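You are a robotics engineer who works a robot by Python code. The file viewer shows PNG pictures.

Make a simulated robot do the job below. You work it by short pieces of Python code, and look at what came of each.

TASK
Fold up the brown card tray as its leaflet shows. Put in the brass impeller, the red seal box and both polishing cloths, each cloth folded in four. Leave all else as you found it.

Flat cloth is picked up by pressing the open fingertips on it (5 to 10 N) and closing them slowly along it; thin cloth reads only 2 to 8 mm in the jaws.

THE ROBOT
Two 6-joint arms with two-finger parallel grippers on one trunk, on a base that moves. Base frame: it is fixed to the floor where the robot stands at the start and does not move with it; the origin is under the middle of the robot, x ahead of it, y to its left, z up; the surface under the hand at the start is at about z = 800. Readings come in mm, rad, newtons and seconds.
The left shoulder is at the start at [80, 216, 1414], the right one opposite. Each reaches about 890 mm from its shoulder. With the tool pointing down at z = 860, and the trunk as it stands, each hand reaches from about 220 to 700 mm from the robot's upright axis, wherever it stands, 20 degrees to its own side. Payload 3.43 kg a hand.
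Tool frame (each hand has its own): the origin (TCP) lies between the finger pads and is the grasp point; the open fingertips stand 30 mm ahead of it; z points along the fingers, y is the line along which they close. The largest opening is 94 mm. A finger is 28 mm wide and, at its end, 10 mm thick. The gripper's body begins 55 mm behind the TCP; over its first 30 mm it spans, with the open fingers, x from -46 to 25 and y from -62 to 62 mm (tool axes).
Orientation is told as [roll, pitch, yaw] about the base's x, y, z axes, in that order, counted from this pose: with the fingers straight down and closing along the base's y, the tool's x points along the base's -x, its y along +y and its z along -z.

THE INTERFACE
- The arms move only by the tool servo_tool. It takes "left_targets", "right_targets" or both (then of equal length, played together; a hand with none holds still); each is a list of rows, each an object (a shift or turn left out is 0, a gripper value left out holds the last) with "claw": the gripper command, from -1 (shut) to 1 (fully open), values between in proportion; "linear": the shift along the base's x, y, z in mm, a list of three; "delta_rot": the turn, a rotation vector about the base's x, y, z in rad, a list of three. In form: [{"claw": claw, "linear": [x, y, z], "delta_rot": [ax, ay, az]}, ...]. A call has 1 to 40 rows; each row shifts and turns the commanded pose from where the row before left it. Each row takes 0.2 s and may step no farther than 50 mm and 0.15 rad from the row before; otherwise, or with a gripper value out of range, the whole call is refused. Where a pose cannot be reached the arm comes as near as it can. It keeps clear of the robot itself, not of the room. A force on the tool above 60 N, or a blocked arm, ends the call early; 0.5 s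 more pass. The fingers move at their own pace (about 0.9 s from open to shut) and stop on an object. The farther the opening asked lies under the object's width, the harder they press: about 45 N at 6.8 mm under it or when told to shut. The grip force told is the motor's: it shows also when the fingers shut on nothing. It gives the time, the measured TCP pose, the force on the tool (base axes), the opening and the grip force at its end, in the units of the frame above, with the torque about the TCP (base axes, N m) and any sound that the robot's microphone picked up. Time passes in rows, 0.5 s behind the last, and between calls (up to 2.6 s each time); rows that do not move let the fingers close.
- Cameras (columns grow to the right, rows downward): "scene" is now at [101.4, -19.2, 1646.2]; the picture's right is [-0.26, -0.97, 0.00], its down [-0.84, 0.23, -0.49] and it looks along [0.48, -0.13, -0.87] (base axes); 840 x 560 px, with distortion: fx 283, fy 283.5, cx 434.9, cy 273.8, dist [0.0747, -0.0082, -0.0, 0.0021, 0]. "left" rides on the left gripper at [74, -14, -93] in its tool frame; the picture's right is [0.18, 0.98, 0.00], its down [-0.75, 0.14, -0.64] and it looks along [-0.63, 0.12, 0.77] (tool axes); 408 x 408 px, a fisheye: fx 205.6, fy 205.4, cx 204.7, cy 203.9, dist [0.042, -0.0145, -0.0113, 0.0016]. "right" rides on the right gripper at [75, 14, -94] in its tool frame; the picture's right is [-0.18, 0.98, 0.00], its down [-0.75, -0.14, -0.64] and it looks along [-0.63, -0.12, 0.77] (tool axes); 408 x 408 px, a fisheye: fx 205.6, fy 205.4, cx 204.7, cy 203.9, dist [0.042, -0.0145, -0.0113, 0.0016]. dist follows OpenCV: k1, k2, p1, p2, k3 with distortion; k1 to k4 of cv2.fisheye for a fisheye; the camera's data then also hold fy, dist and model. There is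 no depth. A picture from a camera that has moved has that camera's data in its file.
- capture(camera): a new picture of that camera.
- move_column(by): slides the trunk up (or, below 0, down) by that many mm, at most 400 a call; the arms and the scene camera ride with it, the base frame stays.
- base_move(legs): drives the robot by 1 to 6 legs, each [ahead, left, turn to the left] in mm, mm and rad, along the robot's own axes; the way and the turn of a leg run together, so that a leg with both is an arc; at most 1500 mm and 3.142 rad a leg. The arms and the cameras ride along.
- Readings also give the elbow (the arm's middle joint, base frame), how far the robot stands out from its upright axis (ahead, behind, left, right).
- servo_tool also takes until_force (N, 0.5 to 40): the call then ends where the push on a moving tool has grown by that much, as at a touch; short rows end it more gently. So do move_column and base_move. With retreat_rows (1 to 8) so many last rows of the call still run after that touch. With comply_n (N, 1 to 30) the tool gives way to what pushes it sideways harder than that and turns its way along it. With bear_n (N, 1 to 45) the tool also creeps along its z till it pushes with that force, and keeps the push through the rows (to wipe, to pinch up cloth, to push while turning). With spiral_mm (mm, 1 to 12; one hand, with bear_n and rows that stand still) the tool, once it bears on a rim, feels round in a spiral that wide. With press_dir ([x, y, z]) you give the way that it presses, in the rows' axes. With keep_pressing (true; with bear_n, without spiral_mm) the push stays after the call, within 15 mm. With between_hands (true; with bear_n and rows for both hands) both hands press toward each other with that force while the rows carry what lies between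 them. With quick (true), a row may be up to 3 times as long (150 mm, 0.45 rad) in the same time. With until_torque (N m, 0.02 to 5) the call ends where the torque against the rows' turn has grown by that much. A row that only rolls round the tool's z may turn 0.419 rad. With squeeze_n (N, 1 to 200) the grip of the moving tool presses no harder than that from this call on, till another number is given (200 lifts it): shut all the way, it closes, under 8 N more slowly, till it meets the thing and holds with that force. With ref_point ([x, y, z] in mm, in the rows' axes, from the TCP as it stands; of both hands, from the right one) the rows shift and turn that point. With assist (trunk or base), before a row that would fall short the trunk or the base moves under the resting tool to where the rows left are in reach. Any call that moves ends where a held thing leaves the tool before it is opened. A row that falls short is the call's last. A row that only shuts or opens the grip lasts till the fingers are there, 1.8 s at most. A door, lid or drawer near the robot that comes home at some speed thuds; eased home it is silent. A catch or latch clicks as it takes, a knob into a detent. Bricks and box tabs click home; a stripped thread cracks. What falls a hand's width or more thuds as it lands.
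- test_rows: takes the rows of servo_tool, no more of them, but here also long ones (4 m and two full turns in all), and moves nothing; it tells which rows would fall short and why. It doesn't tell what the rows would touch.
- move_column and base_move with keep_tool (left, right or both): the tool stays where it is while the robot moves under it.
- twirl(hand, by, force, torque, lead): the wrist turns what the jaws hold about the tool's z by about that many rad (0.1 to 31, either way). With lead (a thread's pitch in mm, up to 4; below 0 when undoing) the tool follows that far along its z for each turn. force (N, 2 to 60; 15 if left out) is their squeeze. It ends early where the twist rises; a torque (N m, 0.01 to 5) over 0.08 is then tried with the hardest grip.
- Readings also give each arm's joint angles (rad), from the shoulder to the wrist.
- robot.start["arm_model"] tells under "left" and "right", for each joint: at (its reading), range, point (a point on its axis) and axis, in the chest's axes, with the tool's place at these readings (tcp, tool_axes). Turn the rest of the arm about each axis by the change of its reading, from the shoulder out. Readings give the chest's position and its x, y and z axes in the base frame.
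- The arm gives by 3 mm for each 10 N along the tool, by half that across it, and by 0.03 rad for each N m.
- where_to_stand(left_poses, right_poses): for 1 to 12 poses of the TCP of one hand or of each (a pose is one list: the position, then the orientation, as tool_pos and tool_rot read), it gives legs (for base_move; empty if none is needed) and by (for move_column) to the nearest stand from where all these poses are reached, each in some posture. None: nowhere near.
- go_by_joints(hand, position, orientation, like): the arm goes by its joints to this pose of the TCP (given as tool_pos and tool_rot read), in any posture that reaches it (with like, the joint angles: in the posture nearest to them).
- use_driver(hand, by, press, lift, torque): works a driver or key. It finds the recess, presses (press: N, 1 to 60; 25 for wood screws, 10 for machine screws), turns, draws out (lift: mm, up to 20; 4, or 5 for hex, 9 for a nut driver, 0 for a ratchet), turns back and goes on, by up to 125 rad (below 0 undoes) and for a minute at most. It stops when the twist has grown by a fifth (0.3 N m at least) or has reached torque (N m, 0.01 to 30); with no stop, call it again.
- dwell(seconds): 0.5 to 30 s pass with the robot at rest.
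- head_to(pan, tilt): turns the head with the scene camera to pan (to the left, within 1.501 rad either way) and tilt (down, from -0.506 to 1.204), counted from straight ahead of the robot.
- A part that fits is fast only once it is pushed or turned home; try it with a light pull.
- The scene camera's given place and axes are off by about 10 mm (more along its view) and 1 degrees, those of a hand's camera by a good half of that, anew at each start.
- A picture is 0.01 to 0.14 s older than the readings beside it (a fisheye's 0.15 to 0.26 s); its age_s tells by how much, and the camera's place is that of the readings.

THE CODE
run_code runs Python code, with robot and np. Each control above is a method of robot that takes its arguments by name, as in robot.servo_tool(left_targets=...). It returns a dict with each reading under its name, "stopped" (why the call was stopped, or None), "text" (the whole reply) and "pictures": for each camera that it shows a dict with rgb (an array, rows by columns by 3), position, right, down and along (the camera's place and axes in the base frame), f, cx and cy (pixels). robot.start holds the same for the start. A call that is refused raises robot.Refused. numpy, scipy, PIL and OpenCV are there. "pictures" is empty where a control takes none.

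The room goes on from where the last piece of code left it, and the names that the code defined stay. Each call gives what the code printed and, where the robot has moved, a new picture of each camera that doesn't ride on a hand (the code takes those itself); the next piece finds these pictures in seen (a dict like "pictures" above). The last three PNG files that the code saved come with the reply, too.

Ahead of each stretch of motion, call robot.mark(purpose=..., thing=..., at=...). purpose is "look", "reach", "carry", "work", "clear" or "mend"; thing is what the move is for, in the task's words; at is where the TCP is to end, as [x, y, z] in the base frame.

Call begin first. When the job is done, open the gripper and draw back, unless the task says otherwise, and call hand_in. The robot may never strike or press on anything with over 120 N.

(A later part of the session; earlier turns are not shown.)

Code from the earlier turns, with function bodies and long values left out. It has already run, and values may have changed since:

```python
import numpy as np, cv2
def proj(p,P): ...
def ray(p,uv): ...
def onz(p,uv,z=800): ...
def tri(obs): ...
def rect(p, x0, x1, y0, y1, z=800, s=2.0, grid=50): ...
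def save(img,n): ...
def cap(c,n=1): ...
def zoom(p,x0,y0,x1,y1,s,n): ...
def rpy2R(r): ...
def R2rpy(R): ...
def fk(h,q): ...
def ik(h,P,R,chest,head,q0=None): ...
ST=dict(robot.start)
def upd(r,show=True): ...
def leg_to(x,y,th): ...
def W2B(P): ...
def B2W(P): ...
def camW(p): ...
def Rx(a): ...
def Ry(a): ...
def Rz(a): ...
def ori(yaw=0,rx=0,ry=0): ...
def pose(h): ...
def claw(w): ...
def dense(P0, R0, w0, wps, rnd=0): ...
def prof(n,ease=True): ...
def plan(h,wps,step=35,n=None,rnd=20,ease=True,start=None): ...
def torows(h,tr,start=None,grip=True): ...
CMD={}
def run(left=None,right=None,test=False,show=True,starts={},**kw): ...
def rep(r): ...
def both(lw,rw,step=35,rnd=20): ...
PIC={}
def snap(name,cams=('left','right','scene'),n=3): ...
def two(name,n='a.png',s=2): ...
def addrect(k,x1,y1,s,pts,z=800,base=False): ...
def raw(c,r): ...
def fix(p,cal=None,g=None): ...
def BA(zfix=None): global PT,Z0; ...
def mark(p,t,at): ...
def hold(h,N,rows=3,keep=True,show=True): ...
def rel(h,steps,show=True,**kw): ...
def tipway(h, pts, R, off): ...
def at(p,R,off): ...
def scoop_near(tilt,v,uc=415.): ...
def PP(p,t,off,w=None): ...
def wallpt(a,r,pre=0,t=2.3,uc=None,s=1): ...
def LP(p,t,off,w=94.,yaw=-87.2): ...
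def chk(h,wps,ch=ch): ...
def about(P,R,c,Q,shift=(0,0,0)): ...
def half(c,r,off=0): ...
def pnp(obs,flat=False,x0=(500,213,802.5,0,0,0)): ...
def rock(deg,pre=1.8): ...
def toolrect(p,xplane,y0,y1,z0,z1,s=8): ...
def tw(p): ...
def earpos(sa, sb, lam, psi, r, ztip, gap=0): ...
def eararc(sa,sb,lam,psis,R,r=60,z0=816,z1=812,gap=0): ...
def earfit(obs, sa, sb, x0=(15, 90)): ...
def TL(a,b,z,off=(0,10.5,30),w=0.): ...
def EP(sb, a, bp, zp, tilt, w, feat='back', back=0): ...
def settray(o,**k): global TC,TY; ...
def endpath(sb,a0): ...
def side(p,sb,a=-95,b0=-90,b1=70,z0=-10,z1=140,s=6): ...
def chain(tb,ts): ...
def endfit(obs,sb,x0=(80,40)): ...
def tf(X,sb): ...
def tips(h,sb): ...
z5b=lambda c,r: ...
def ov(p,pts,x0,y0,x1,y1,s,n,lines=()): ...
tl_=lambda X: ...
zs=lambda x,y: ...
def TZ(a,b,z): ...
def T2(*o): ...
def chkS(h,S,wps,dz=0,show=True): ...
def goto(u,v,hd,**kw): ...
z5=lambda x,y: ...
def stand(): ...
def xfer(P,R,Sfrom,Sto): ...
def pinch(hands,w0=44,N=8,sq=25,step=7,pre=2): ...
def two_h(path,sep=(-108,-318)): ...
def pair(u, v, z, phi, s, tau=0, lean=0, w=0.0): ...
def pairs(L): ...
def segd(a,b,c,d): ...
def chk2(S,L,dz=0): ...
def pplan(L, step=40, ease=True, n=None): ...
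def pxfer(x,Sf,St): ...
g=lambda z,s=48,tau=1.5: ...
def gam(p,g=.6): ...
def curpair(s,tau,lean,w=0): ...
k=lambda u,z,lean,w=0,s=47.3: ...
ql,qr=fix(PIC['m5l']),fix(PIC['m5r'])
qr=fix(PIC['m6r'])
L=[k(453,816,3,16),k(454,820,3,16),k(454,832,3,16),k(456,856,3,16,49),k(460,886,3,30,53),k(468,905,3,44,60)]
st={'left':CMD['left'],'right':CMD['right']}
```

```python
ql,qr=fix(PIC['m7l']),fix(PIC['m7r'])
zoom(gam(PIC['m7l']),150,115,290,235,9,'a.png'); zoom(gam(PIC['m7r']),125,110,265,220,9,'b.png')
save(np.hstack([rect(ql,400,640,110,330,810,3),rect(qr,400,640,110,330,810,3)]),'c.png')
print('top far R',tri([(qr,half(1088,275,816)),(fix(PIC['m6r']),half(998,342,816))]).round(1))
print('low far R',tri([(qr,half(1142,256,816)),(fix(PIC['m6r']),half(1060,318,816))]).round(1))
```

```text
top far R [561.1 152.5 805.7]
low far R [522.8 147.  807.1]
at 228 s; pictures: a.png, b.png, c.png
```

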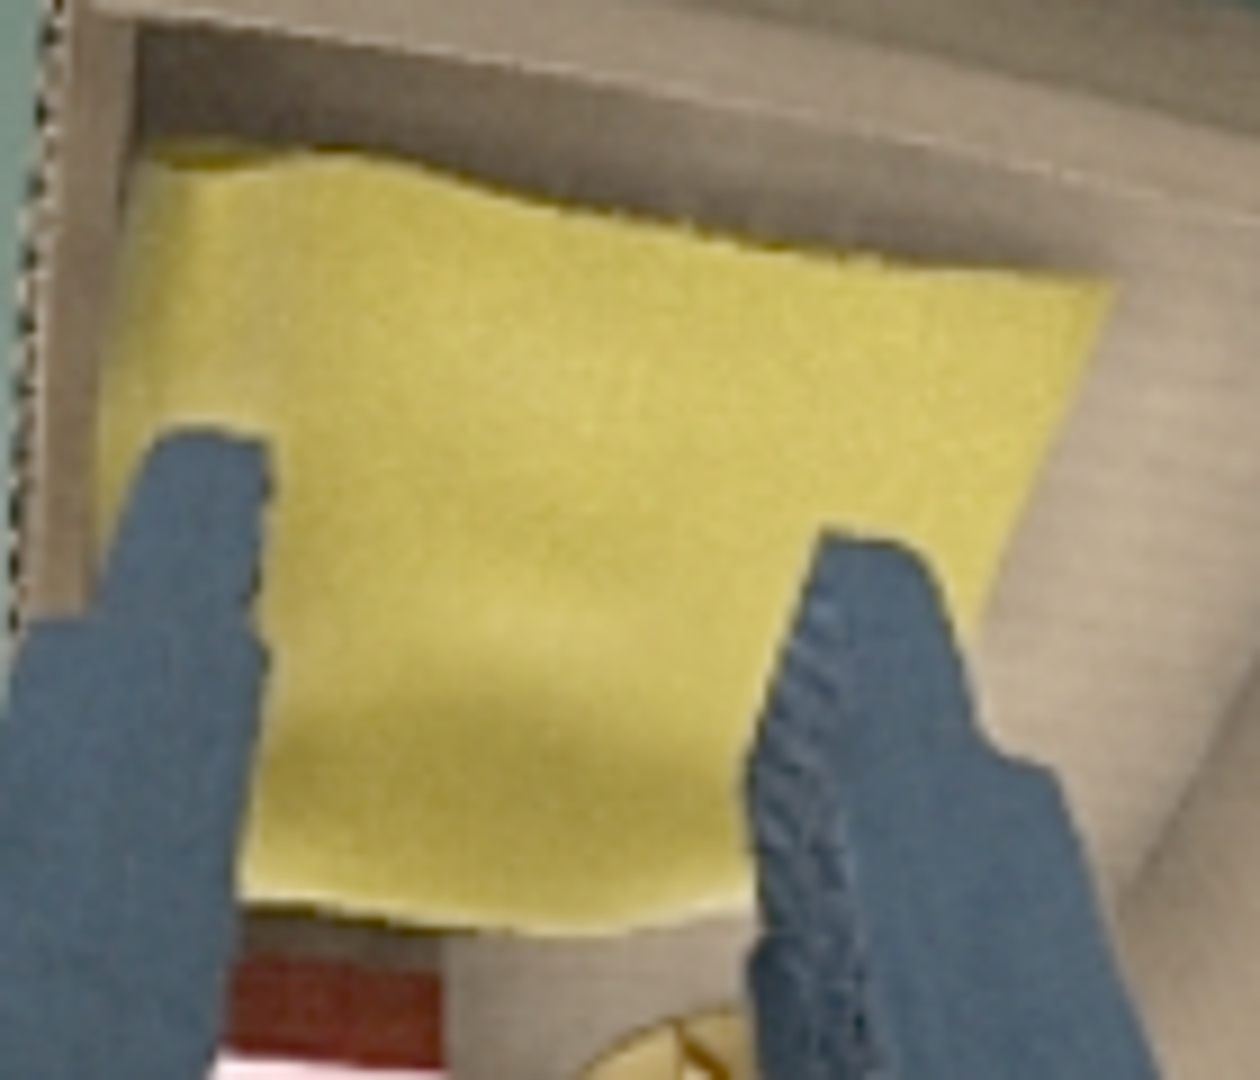

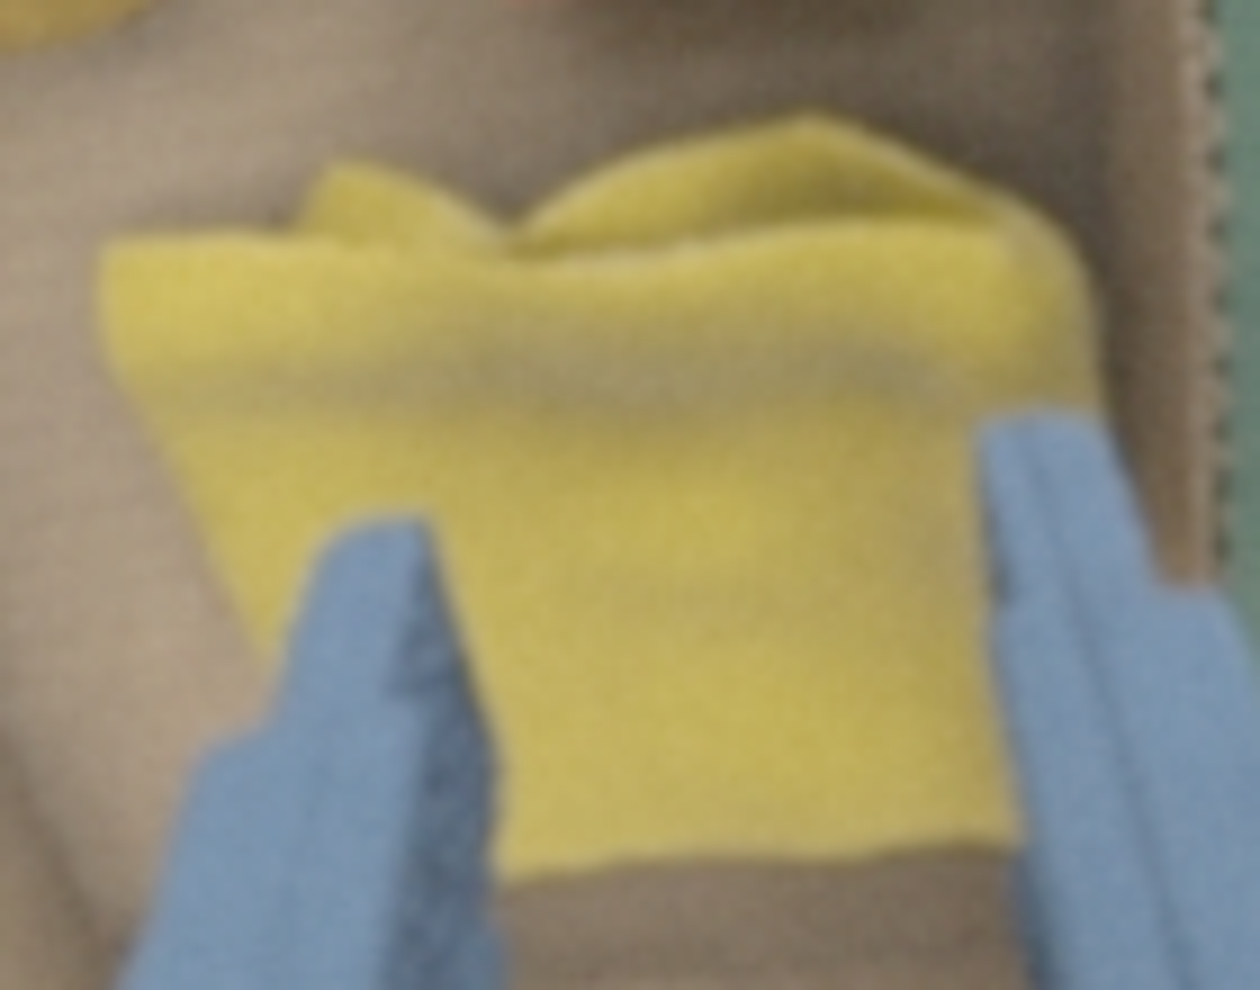

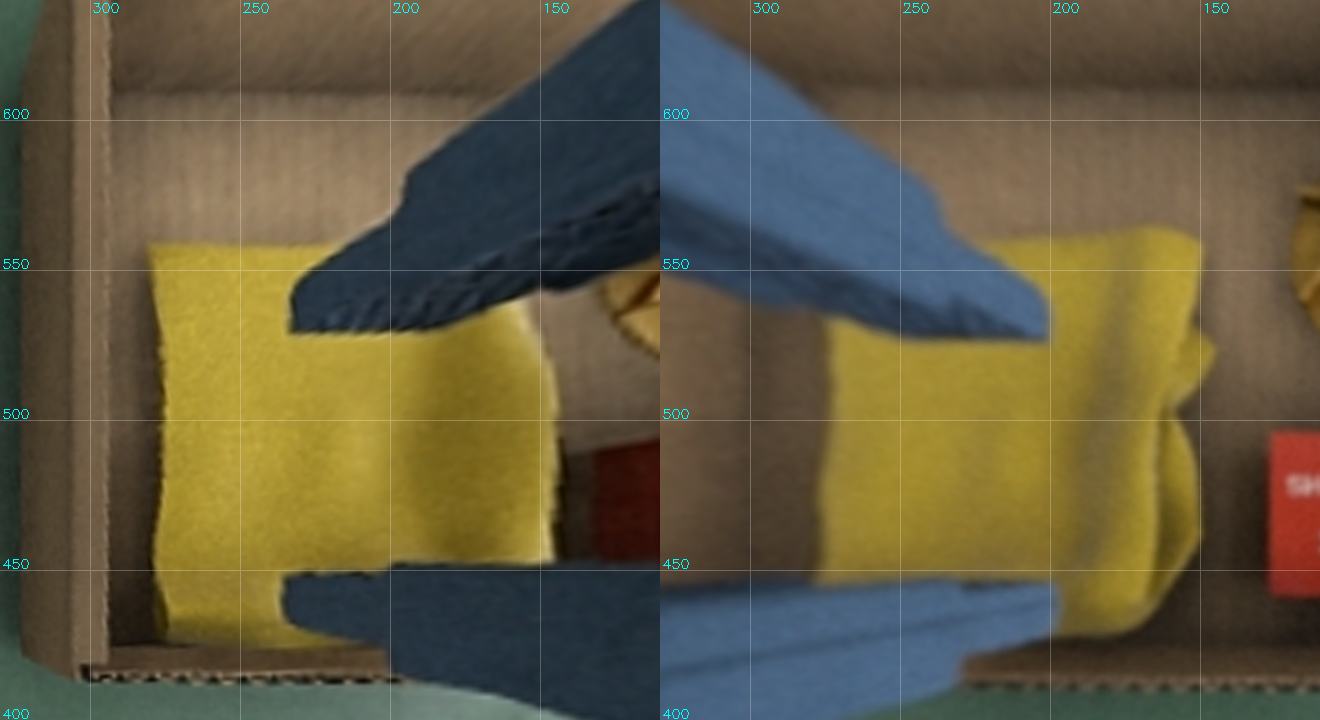

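```python
S5=np.array([150,-255,-32.]); Sn=stand()
chk2(S5,[(535,-494,903,86,103,0,0),(535,-494,802,86,103,0,0),(615,-500,925,86,103,0,0),(497,-490,808,86,103,0,22),(545,-492,895,-4,58,2.5,0),(545,-492,803,-4,48,1.5,0),(545,-492,918,-4,48,1.5,0)])
pre=(535,-494,903,86,103,0,0,44); tgt=pxfer(pre,S5,Sn); print(np.round(tgt,1))
L=pplan([k(468,905,3,44,60),tgt],step=40); st={'left':CMD['left'],'right':CMD['right']}
print(len(L),run(**pairs(L),starts=st,test=True))
```

```text
(535, -494, 903, 86, 103, 0, 0) clear 202 l e0 q[-0.37  0.01  1.94  0.   -1.96 -0.71] r e0 q[-0.28  0.25  1.64  0.   -1.89 -1.78]
(535, -494, 802, 86, 103, 0, 0) clear 202 l e0 q[-0.37 -0.02  1.66 -0.   -1.64 -0.71] r e0 q[-0.28  0.24  1.34  0.   -1.58 -1.78]
(615, -500, 925, 86, 103, 0, 0) clear 203 l e0 q[-0.22  0.18  1.81 -0.   -1.99 -0.86] r e0 q[-0.31  0.49  1.35  0.   -1.84 -1.75]
(497, -490, 808, 86, 103, 0, 22) clear 198 l e0 q[-0.71 -0.2   1.81 -0.36 -1.47 -0.36] r e0 q[-0.2  -0.11  1.72  0.11 -1.24 -1.87]
(545, -492, 895, -4, 58, 2.5, 0) clear 104 l e0 q[-0.39  0.35  1.47  0.03 -1.85 -2.26] r e0 q[-0.53  0.07  1.85 -0.   -1.88  0.04]
(545, -492, 803, -4, 48, 1.5, 0) clear 85 l e0 q[-0.41  0.33  1.22  0.02 -1.56 -2.24] r e0 q[-0.53  0.08  1.55 -0.   -1.6   0.04]
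(545, -492, 918, -4, 48, 1.5, 0) clear 84 l e0 q[-0.41  0.34  1.56  0.02 -1.92 -2.24] r e0 q[-0.53  0.12  1.86 -0.   -1.96  0.04]
[500.9 116.4 903.  117.7 103.    0.    0.   44. ]
5 every row is in reach
at 228 s; pictures: scene
```

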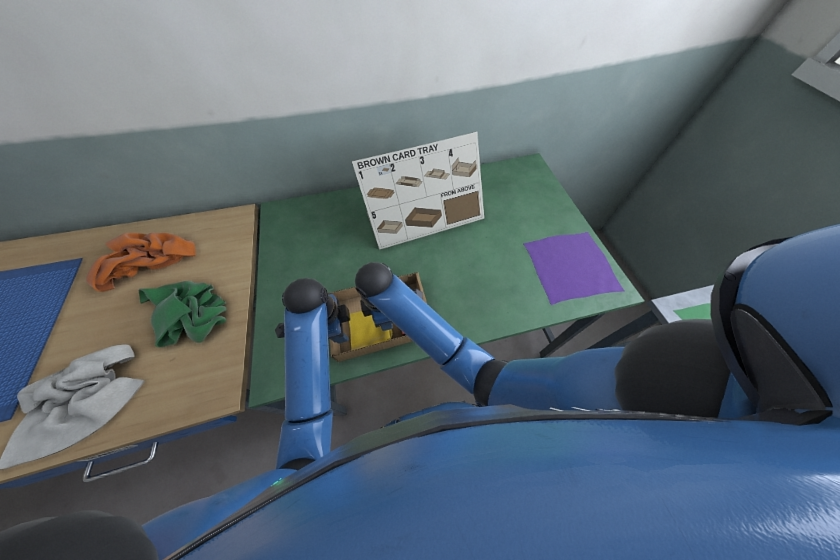

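```python
mark('reach','purple polishing cloth',[528,-597,833])
r=run(**pairs(L),starts=st)
snap('n0',cams=('left','right'),n=3)
r=goto(*S5)
snap('n1',n=4); two('n1'); two('n0','c.png')
ql,qr=fix(PIC['n1l']),fix(PIC['n1r'])
save(np.hstack([rect(ql,380,700,-660,-340,801.5,2),rect(qr,380,700,-660,-340,801.5,2)]),'b.png')
```

```text
t 229.6 stopped: None | left joints allow a turn about the tool's z of: [2.269, -3.665] / right joints allow a turn about the tool's z of: [4.712, -1.222] / stops so far: 1, the hardest at 60 N
   left [455.5 205.  931.9] yaw,ry,rx [-62.1   0.    0.3] F [-0.2 -0.1  0.4] T [-0.21 -0.04  0.28] w 44.5 0.1
   right [551.3  24.2 931.6] yaw,ry,rx [117.9   0.2   0.4] F [ 0.2  0.5 -1.9] T [0.2  0.25 0.11] w 44.2 0.1
leg [ 204.74 -333.7    -0.55]
t 232.2 stopped: None | stops so far: 1, the hardest at 60 N
   left [ 544.6 -385.6  932.2] yaw,ry,rx [-93.6  -0.    0.1] F [-0.7 -0.4 -0.7] T [-0.1  -0.31  0.16] w 44.5 0.0
   right [ 531.4 -589.9  932.7] yaw,ry,rx [86.3 -0.   0.2] F [ 2.5  2.5 -1.5] T [-0.02  0.2  -0.04] w 44.2 0.1
now [ 148.4 -249.7    0. ] -31.4
at 232 s; pictures: scene, a.png, c.png, b.png
```

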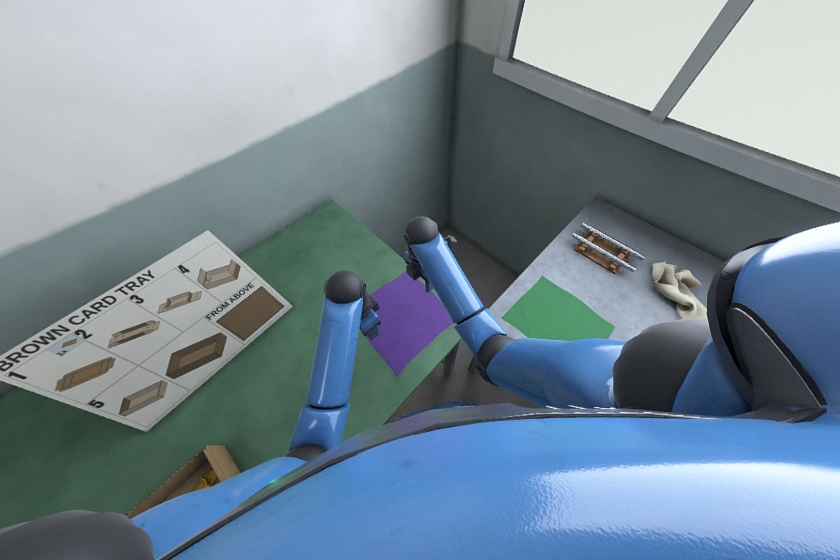

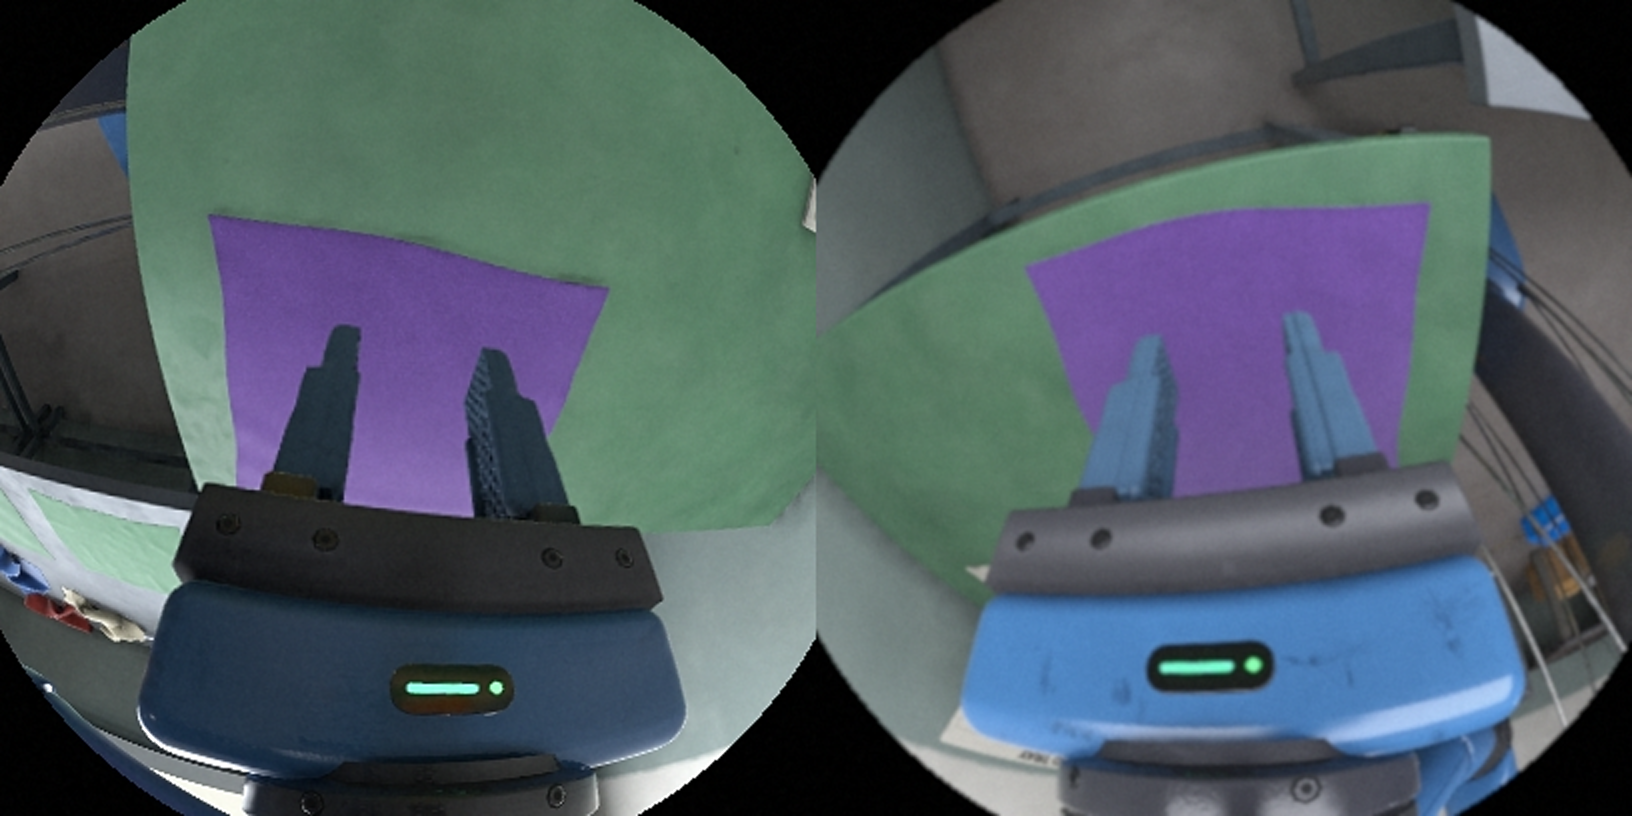

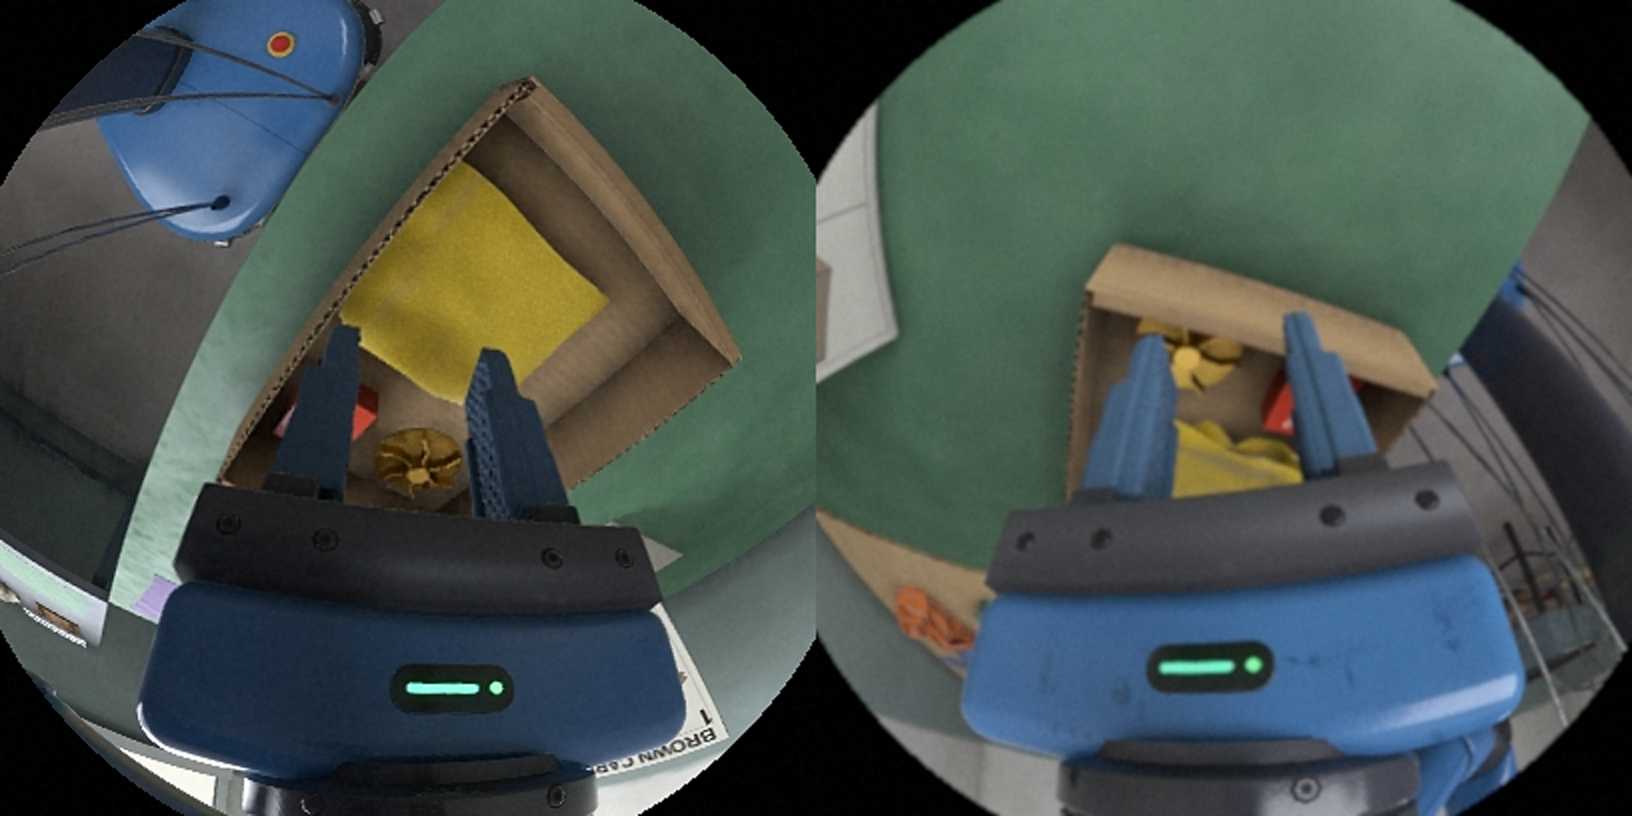

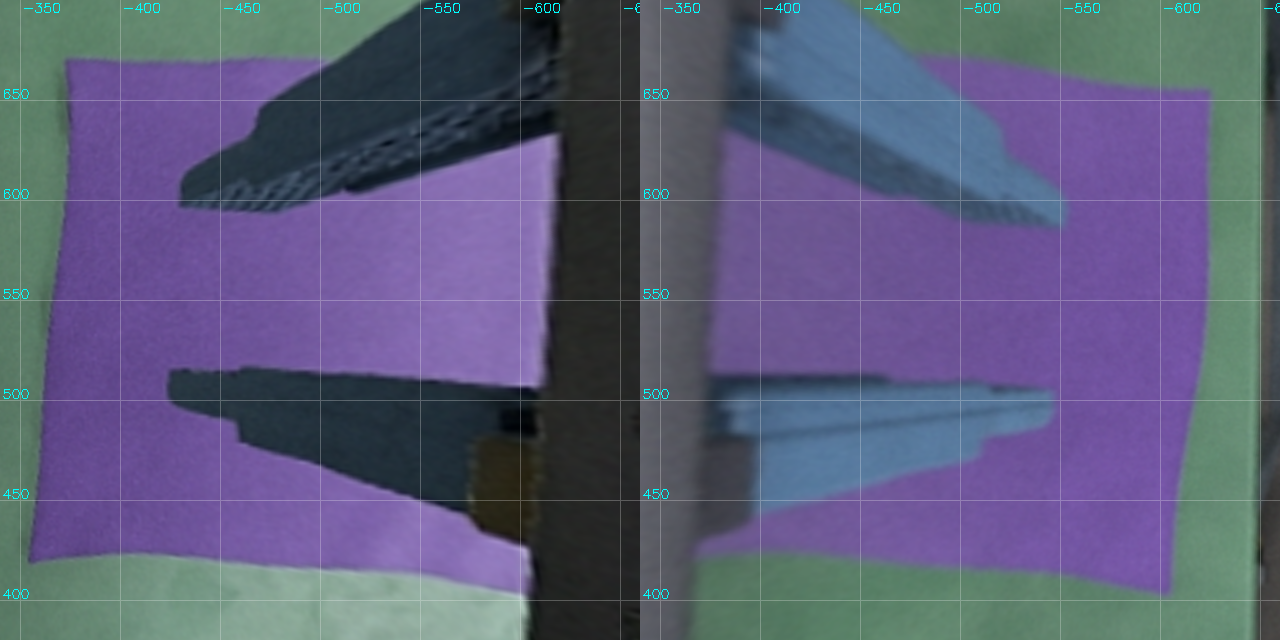

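```python
cur=curpair(103,0,0,44); G1=(537,-493.5,803,86.3,103.5,0,0,44)
L=pplan([cur,G1],step=34); print(len(L),run(**pairs(L),test=True))
r=run(**pairs(L))
mark('work','purple polishing cloth: pinch up its middle line',pair(*G1)['right'][0])
r=pinch(('left','right'))
snap('n2',n=3); two('n2')
```

```text
tips [ 538.  -487.7  902.5] s 102.3 dz -0.5
3 every row is in reach
t 233.4 stopped: None | left joints allow a turn about the tool's z of: [2.269, -3.665] / right joints allow a turn about the tool's z of: [4.712, -1.222] / stops so far: 1, the hardest at 60 N
   left [ 543.6 -391.5  832.7] yaw,ry,rx [-93.6  -0.    0.2] F [ 0.3 -0.7  0.4] T [0.1  0.15 0.22] w 44.5 0.1
   right [ 530.  -598.2  832.3] yaw,ry,rx [86.3 -0.   0.3] F [0.4 0.8 0.1] T [0.2  0.18 0.19] w 44.2 0.0
t 237.8 stopped: None | left_mean force: [0.0, -0.42, 7.61] / right_mean force: [-0.06, 0.78, 7.37] / left joints allow a turn about the tool's z of: [2.269, -3.665] / right joints allow a turn about the tool's z of: [4.712, -1.222] / stops so far: 1, the hardest at 60 N
   left [ 543.2 -392.   831.8] yaw,ry,rx [-93.4  -0.3   0.2] F [1.1 0.7 9.3] T [0.04 0.15 0.16] w 2.5 26.1
   right [ 530.  -598.3  831.6] yaw,ry,rx [86.3  0.1  0. ] F [1.  0.4 6. ] T [0.1  0.42 0.11] w 2.5 27.5
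at 238 s; pictures: scene, a.png
```

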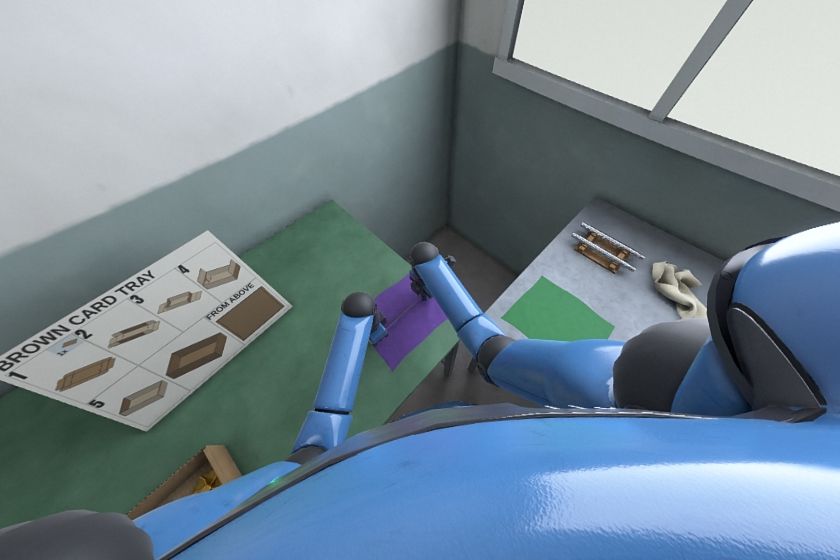

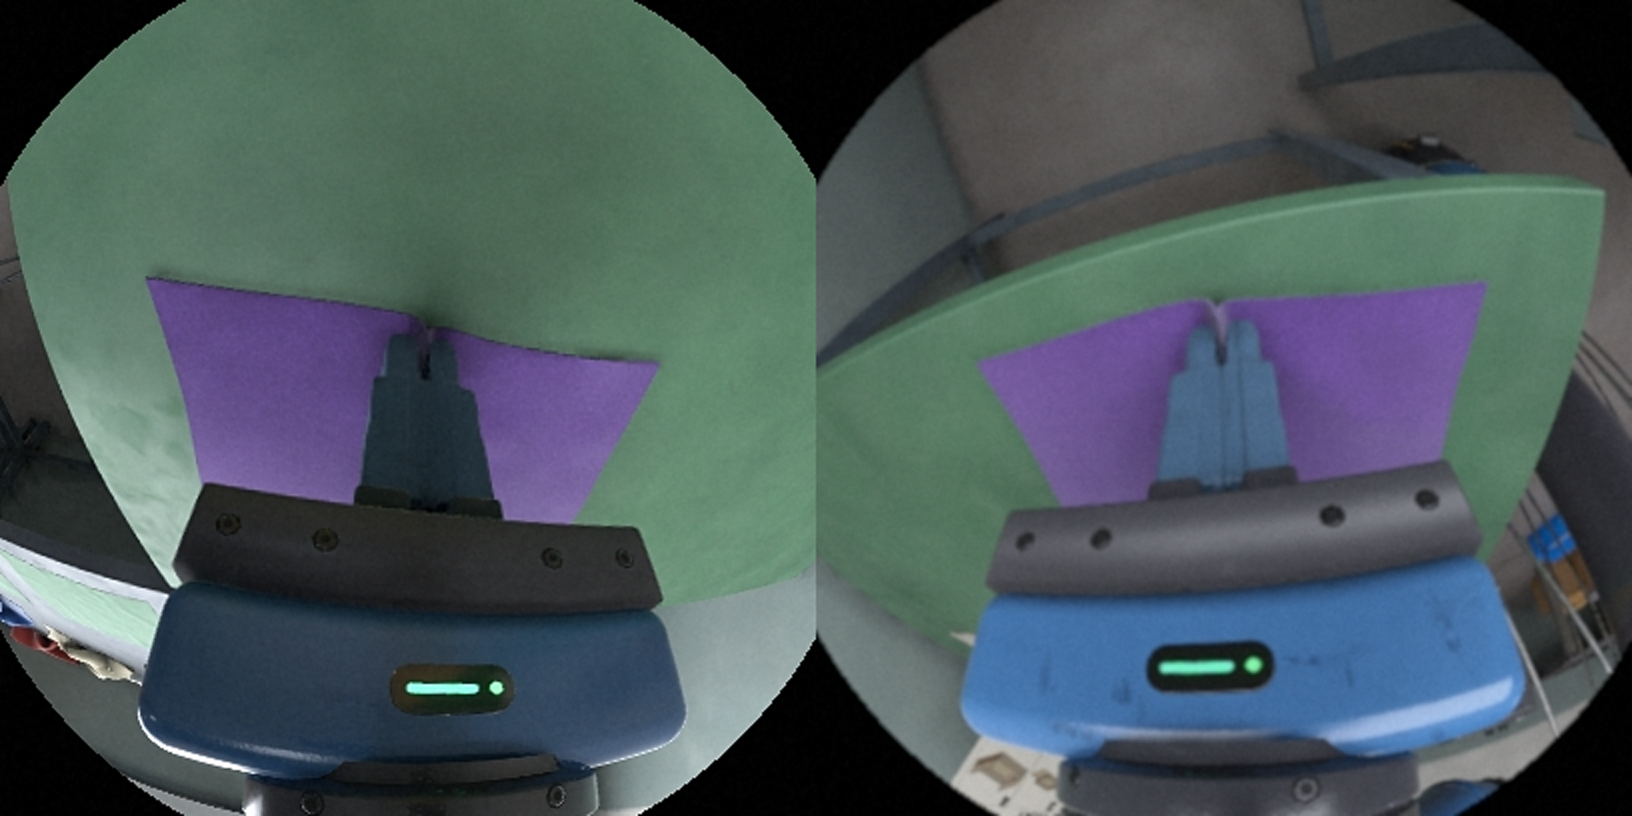

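```python
s1=103.4
up=[(536.6,-495,810,86.3,s1,0,0,0),(536.6,-495,828,86.3,s1,0,0,0),(538,-495,852,86.3,s1,0,0,0),(542,-494,876,86.5,s1,0,0,0),(554,-492,899,87.5,s1,0,1,0),(576,-487,916,89,s1,0,2,0),(604,-481,923,91,s1,0,3,0),(628,-476,924,93,s1,0,4,0),(640,-473,924,94,s1,0,4,0),(644,-472,924,94,s1,0,4,0)]
def dn(d,z,lean,w=0): return (644-d*np.cos(np.radians(4)),-472-d*np.sin(np.radians(4)),z,94,s1,0,lean,w)
down=[dn(5,916,5),dn(18,903,9),dn(37,885,15),dn(58,866,21),dn(78,847,27),dn(97,830,33),dn(112,817,38),dn(121,810.5,40)]
rel_=[dn(121,813.5,40,13),dn(128,815,40,13),dn(142,819,39,20),dn(152,836,33,34),dn(155,860,25,44)]
st={h:(pose(h)[0]+[0,0,-3.2],pair(*G1)[h][1],0) for h in ('left','right')}
print(run(**pairs(up+down+rel_),starts=st,test=True)); chk2(stand(),[tuple(np.round(x).tolist()) for x in (up[-1],down[3],down[-1],rel_[-2])])
```

```text
every row is in reach
(644.0, -472.0, 924.0, 94.0, 103.0, 0.0, 4.0, 0.0) clear 199 l e0 q[-0.2   0.15  1.85 -0.05 -1.95 -0.78] r e0 q[-0.35  0.55  1.24  0.02 -1.72 -1.83]
(586.0, -476.0, 866.0, 94.0, 103.0, 0.0, 21.0, 0.0) clear 194 l e0 q[-0.48 -0.09  1.89 -0.33 -1.62 -0.51] r e0 q[-0.27  0.18  1.58  0.12 -1.41 -1.91]
(523.0, -480.0, 810.0, 94.0, 103.0, 0.0, 40.0, 0.0) clear 183 l e0 q[-0.9  -0.18  1.67 -0.7  -1.48  0.01] r e0 q[-0.13 -0.14  1.64  0.4  -0.9  -2.21]
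(492.0, -483.0, 836.0, 94.0, 103.0, 0.0, 33.0, 34.0) clear 180 l e0 q[-0.93 -0.19  1.82 -0.58 -1.61 -0.05] r e0 q[-0.11 -0.17  1.8   0.29 -1.13 -2.13]
at 238 s; pictures: scene
```

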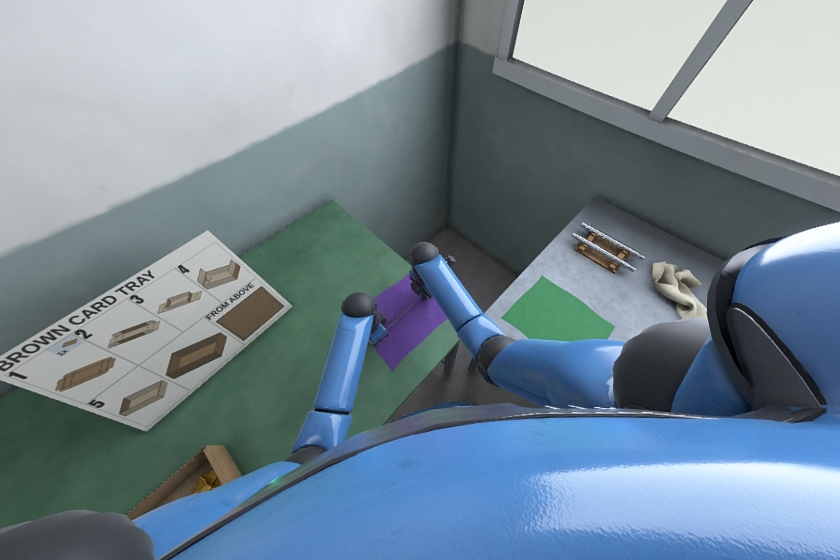

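```python
mark('work','purple polishing cloth: fold in half',pair(*down[-1])['right'][0])
r=run(**pairs(up),starts=st)
snap('n3',cams=('left','right'),n=1); two('n3','b.png')
if ST['left_width']>1.5 and ST['right_width']>1.5 and r['stopped'] is None:
    r=run(**pairs(down),starts={'left':CMD['left'],'right':CMD['right']})
    snap('n4',n=2); two('n4')
```

```text
t 240.4 stopped: None | left joints allow a turn about the tool's z of: [2.094, -3.665] / right joints allow a turn about the tool's z of: [4.712, -1.047] / stops so far: 1, the hardest at 60 N
   left [ 634.6 -368.9  953.9] yaw,ry,rx [-86.   -4.    0.7] F [-0.5  0.7 -0.7] T [-0.18 -0.13  0.01] w 2.5 25.8
   right [ 648.8 -575.4  952.9] yaw,ry,rx [94.1 -4.3  0.4] F [-0.6 -0.4 -1.7] T [ 0.33 -0.12 -0.06] w 2.5 28.0
t 243.6 stopped: None | left joints allow a turn about the tool's z of: [2.967, -2.967] / right joints allow a turn about the tool's z of: [5.236, -0.698] / stops so far: 1, the hardest at 60 N
   left [ 497.1 -378.7  833.2] yaw,ry,rx [-84.7 -40.1   3.3] F [-0.3 -1.3  0. ] T [ 0.12 -0.16  0.06] w 2.5 26.0
   right [ 510.8 -585.6  832.1] yaw,ry,rx [ 95.5 -39.9   3.4] F [ 2.6  1.5 -1.9] T [ 0.34  0.16 -0.15] w 2.5 27.2
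at 244 s; pictures: scene, b.png, a.png
```

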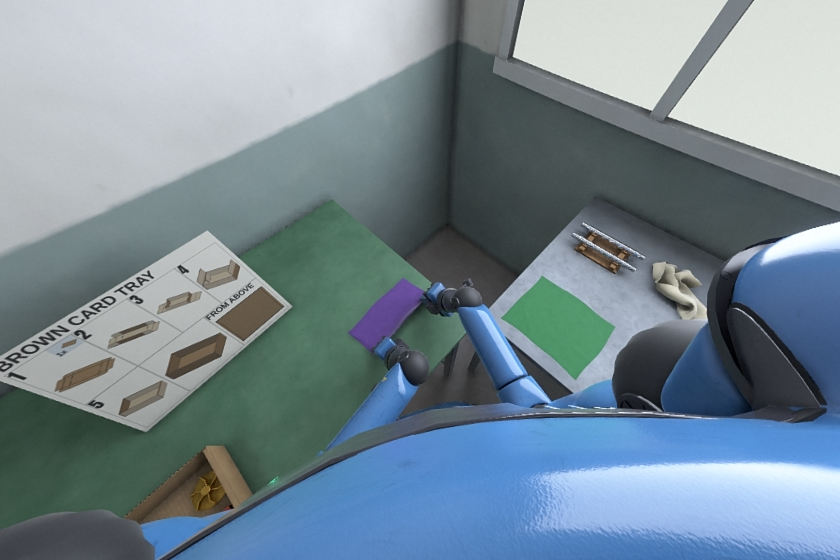

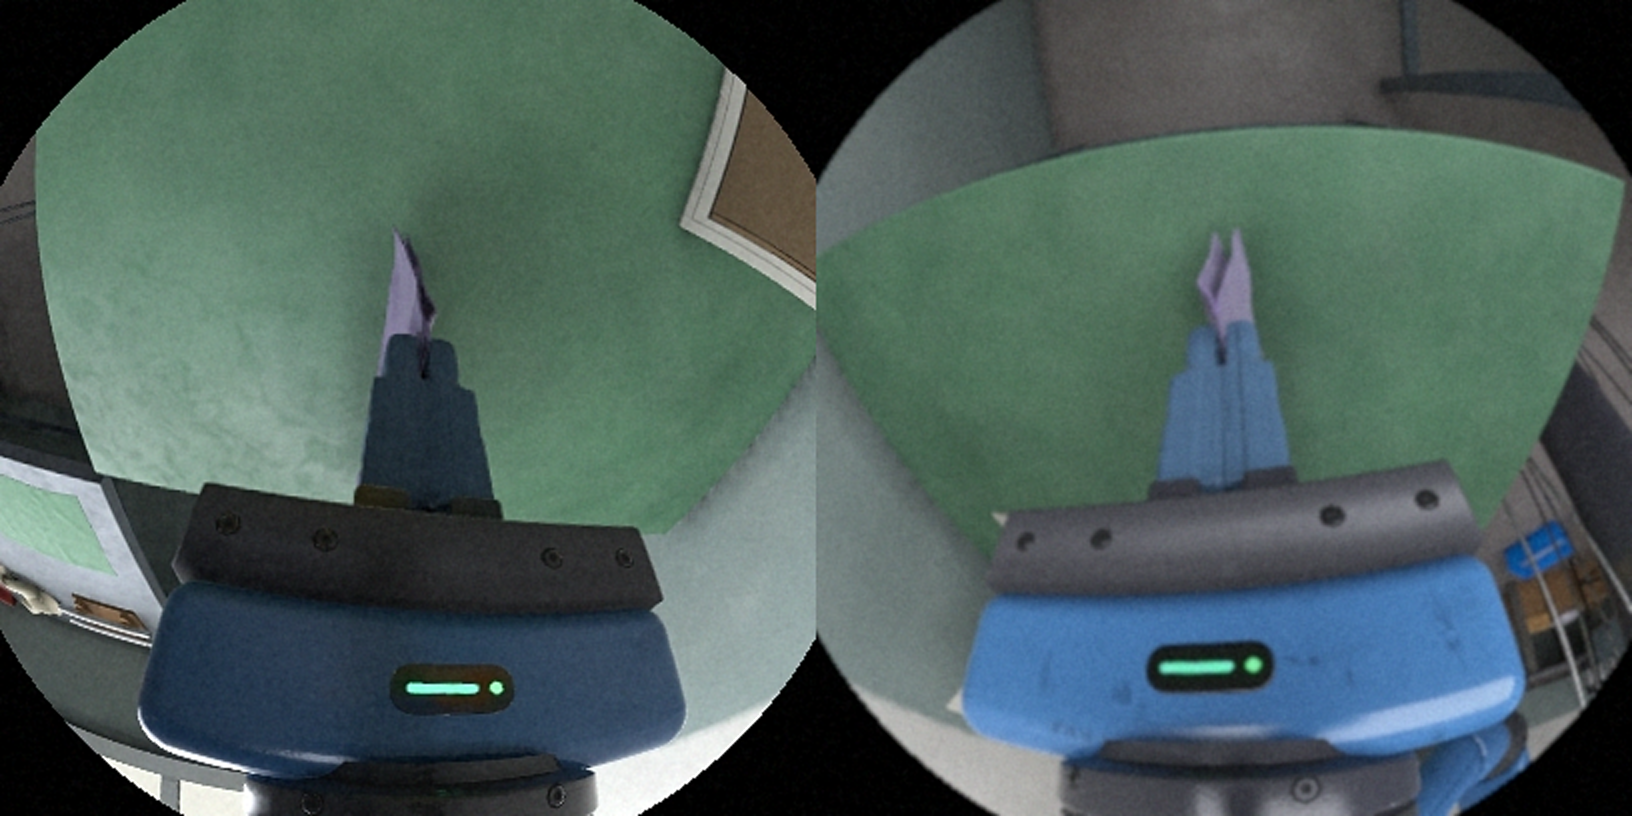

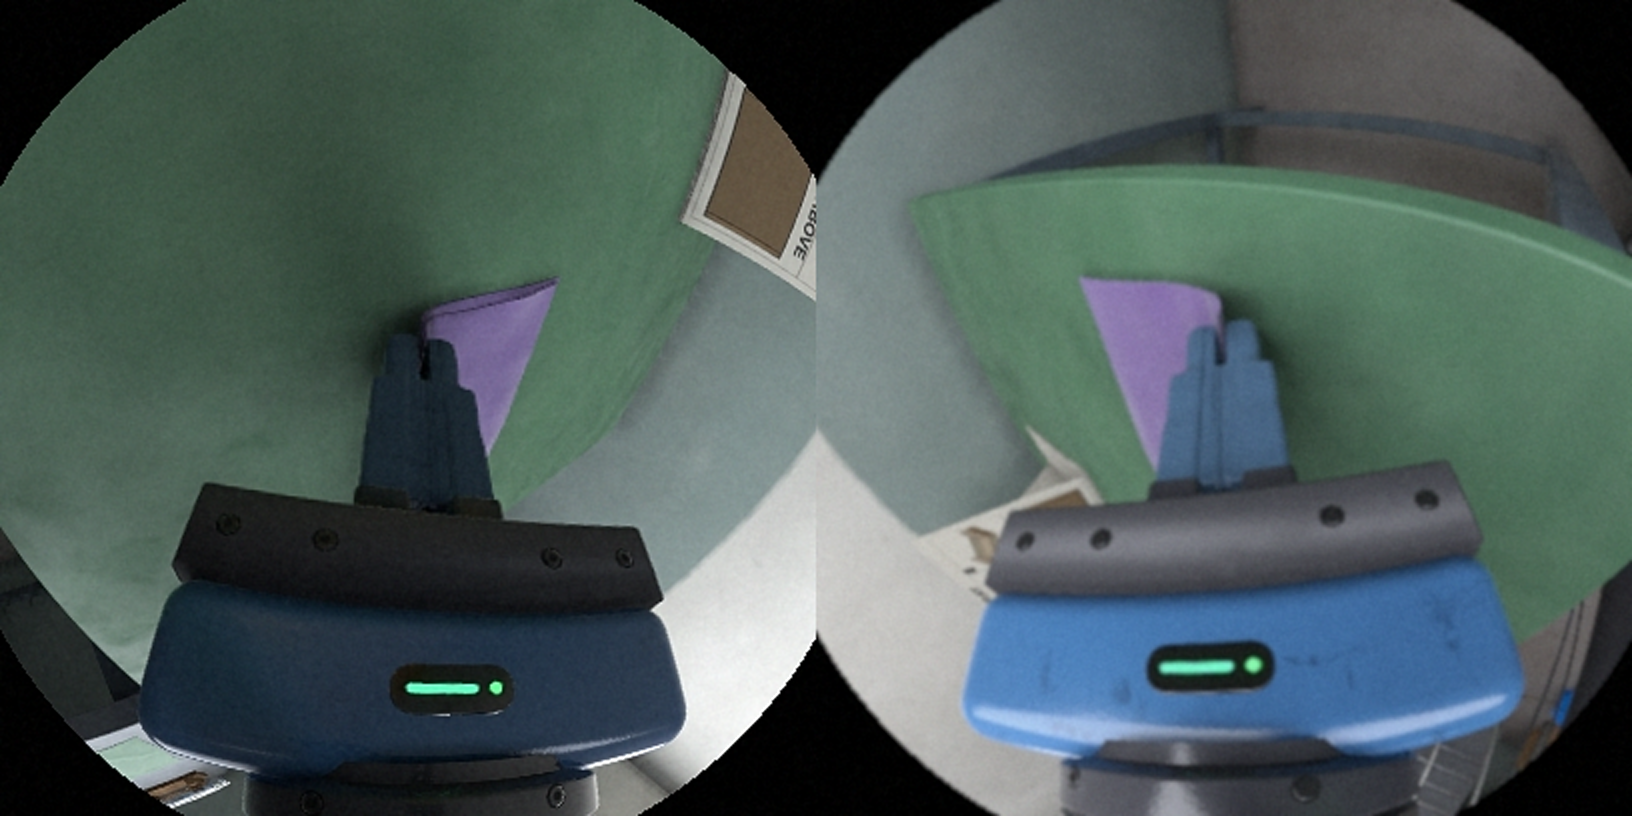

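```python
pre=(566,-477.5,880,4,56,2,0,44)
L2=pplan([rel_[-1],(520,-480,890,62,88,1,10,44),pre],step=42,ease=False)
st={'left':CMD['left'],'right':CMD['right']}
t=run(**pairs(rel_+L2),starts=st,test=True); print(len(L2),t)
if t.startswith('every'):
    mark('clear','purple polishing cloth',pair(*rel_[-1])['right'][0])
    r=run(**pairs(rel_),starts=st,show=False); snap('n5',cams=('left','right'),n=1)
    mark('reach','purple polishing cloth',pair(*pre)['right'][0])
    r=run(**pairs(L2),starts={'left':CMD['left'],'right':CMD['right']})
    snap('n6',n=4); two('n6'); two('n5','c.png')
    ql,qr=fix(PIC['n6l']),fix(PIC['n6r'])
    save(np.hstack([rect(ql,460,680,-630,-320,803,2),rect(qr,460,680,-630,-320,803,2)]),'b.png')
```

```text
12 every row is in reach
t 248.2 stopped: None | left joints allow a turn about the tool's z of: [0.698, -5.061] / right joints allow a turn about the tool's z of: [2.967, -2.793] / stops so far: 1, the hardest at 60 N
   left [ 622.7 -473.2  909.1] yaw,ry,rx [-176.2    2.    -0.2] F [ 0.1  1.1 -0.1] T [-0.18  0.07  0.25] w 43.8 0.0
   right [ 508.6 -481.4  908. ] yaw,ry,rx [ 4.2 -2.1  0. ] F [ 1.  -2.4 -1.8] T [ 0.68  0.27 -0.02] w 44.2 0.1
at 248 s; pictures: scene, a.png, c.png, b.png
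```

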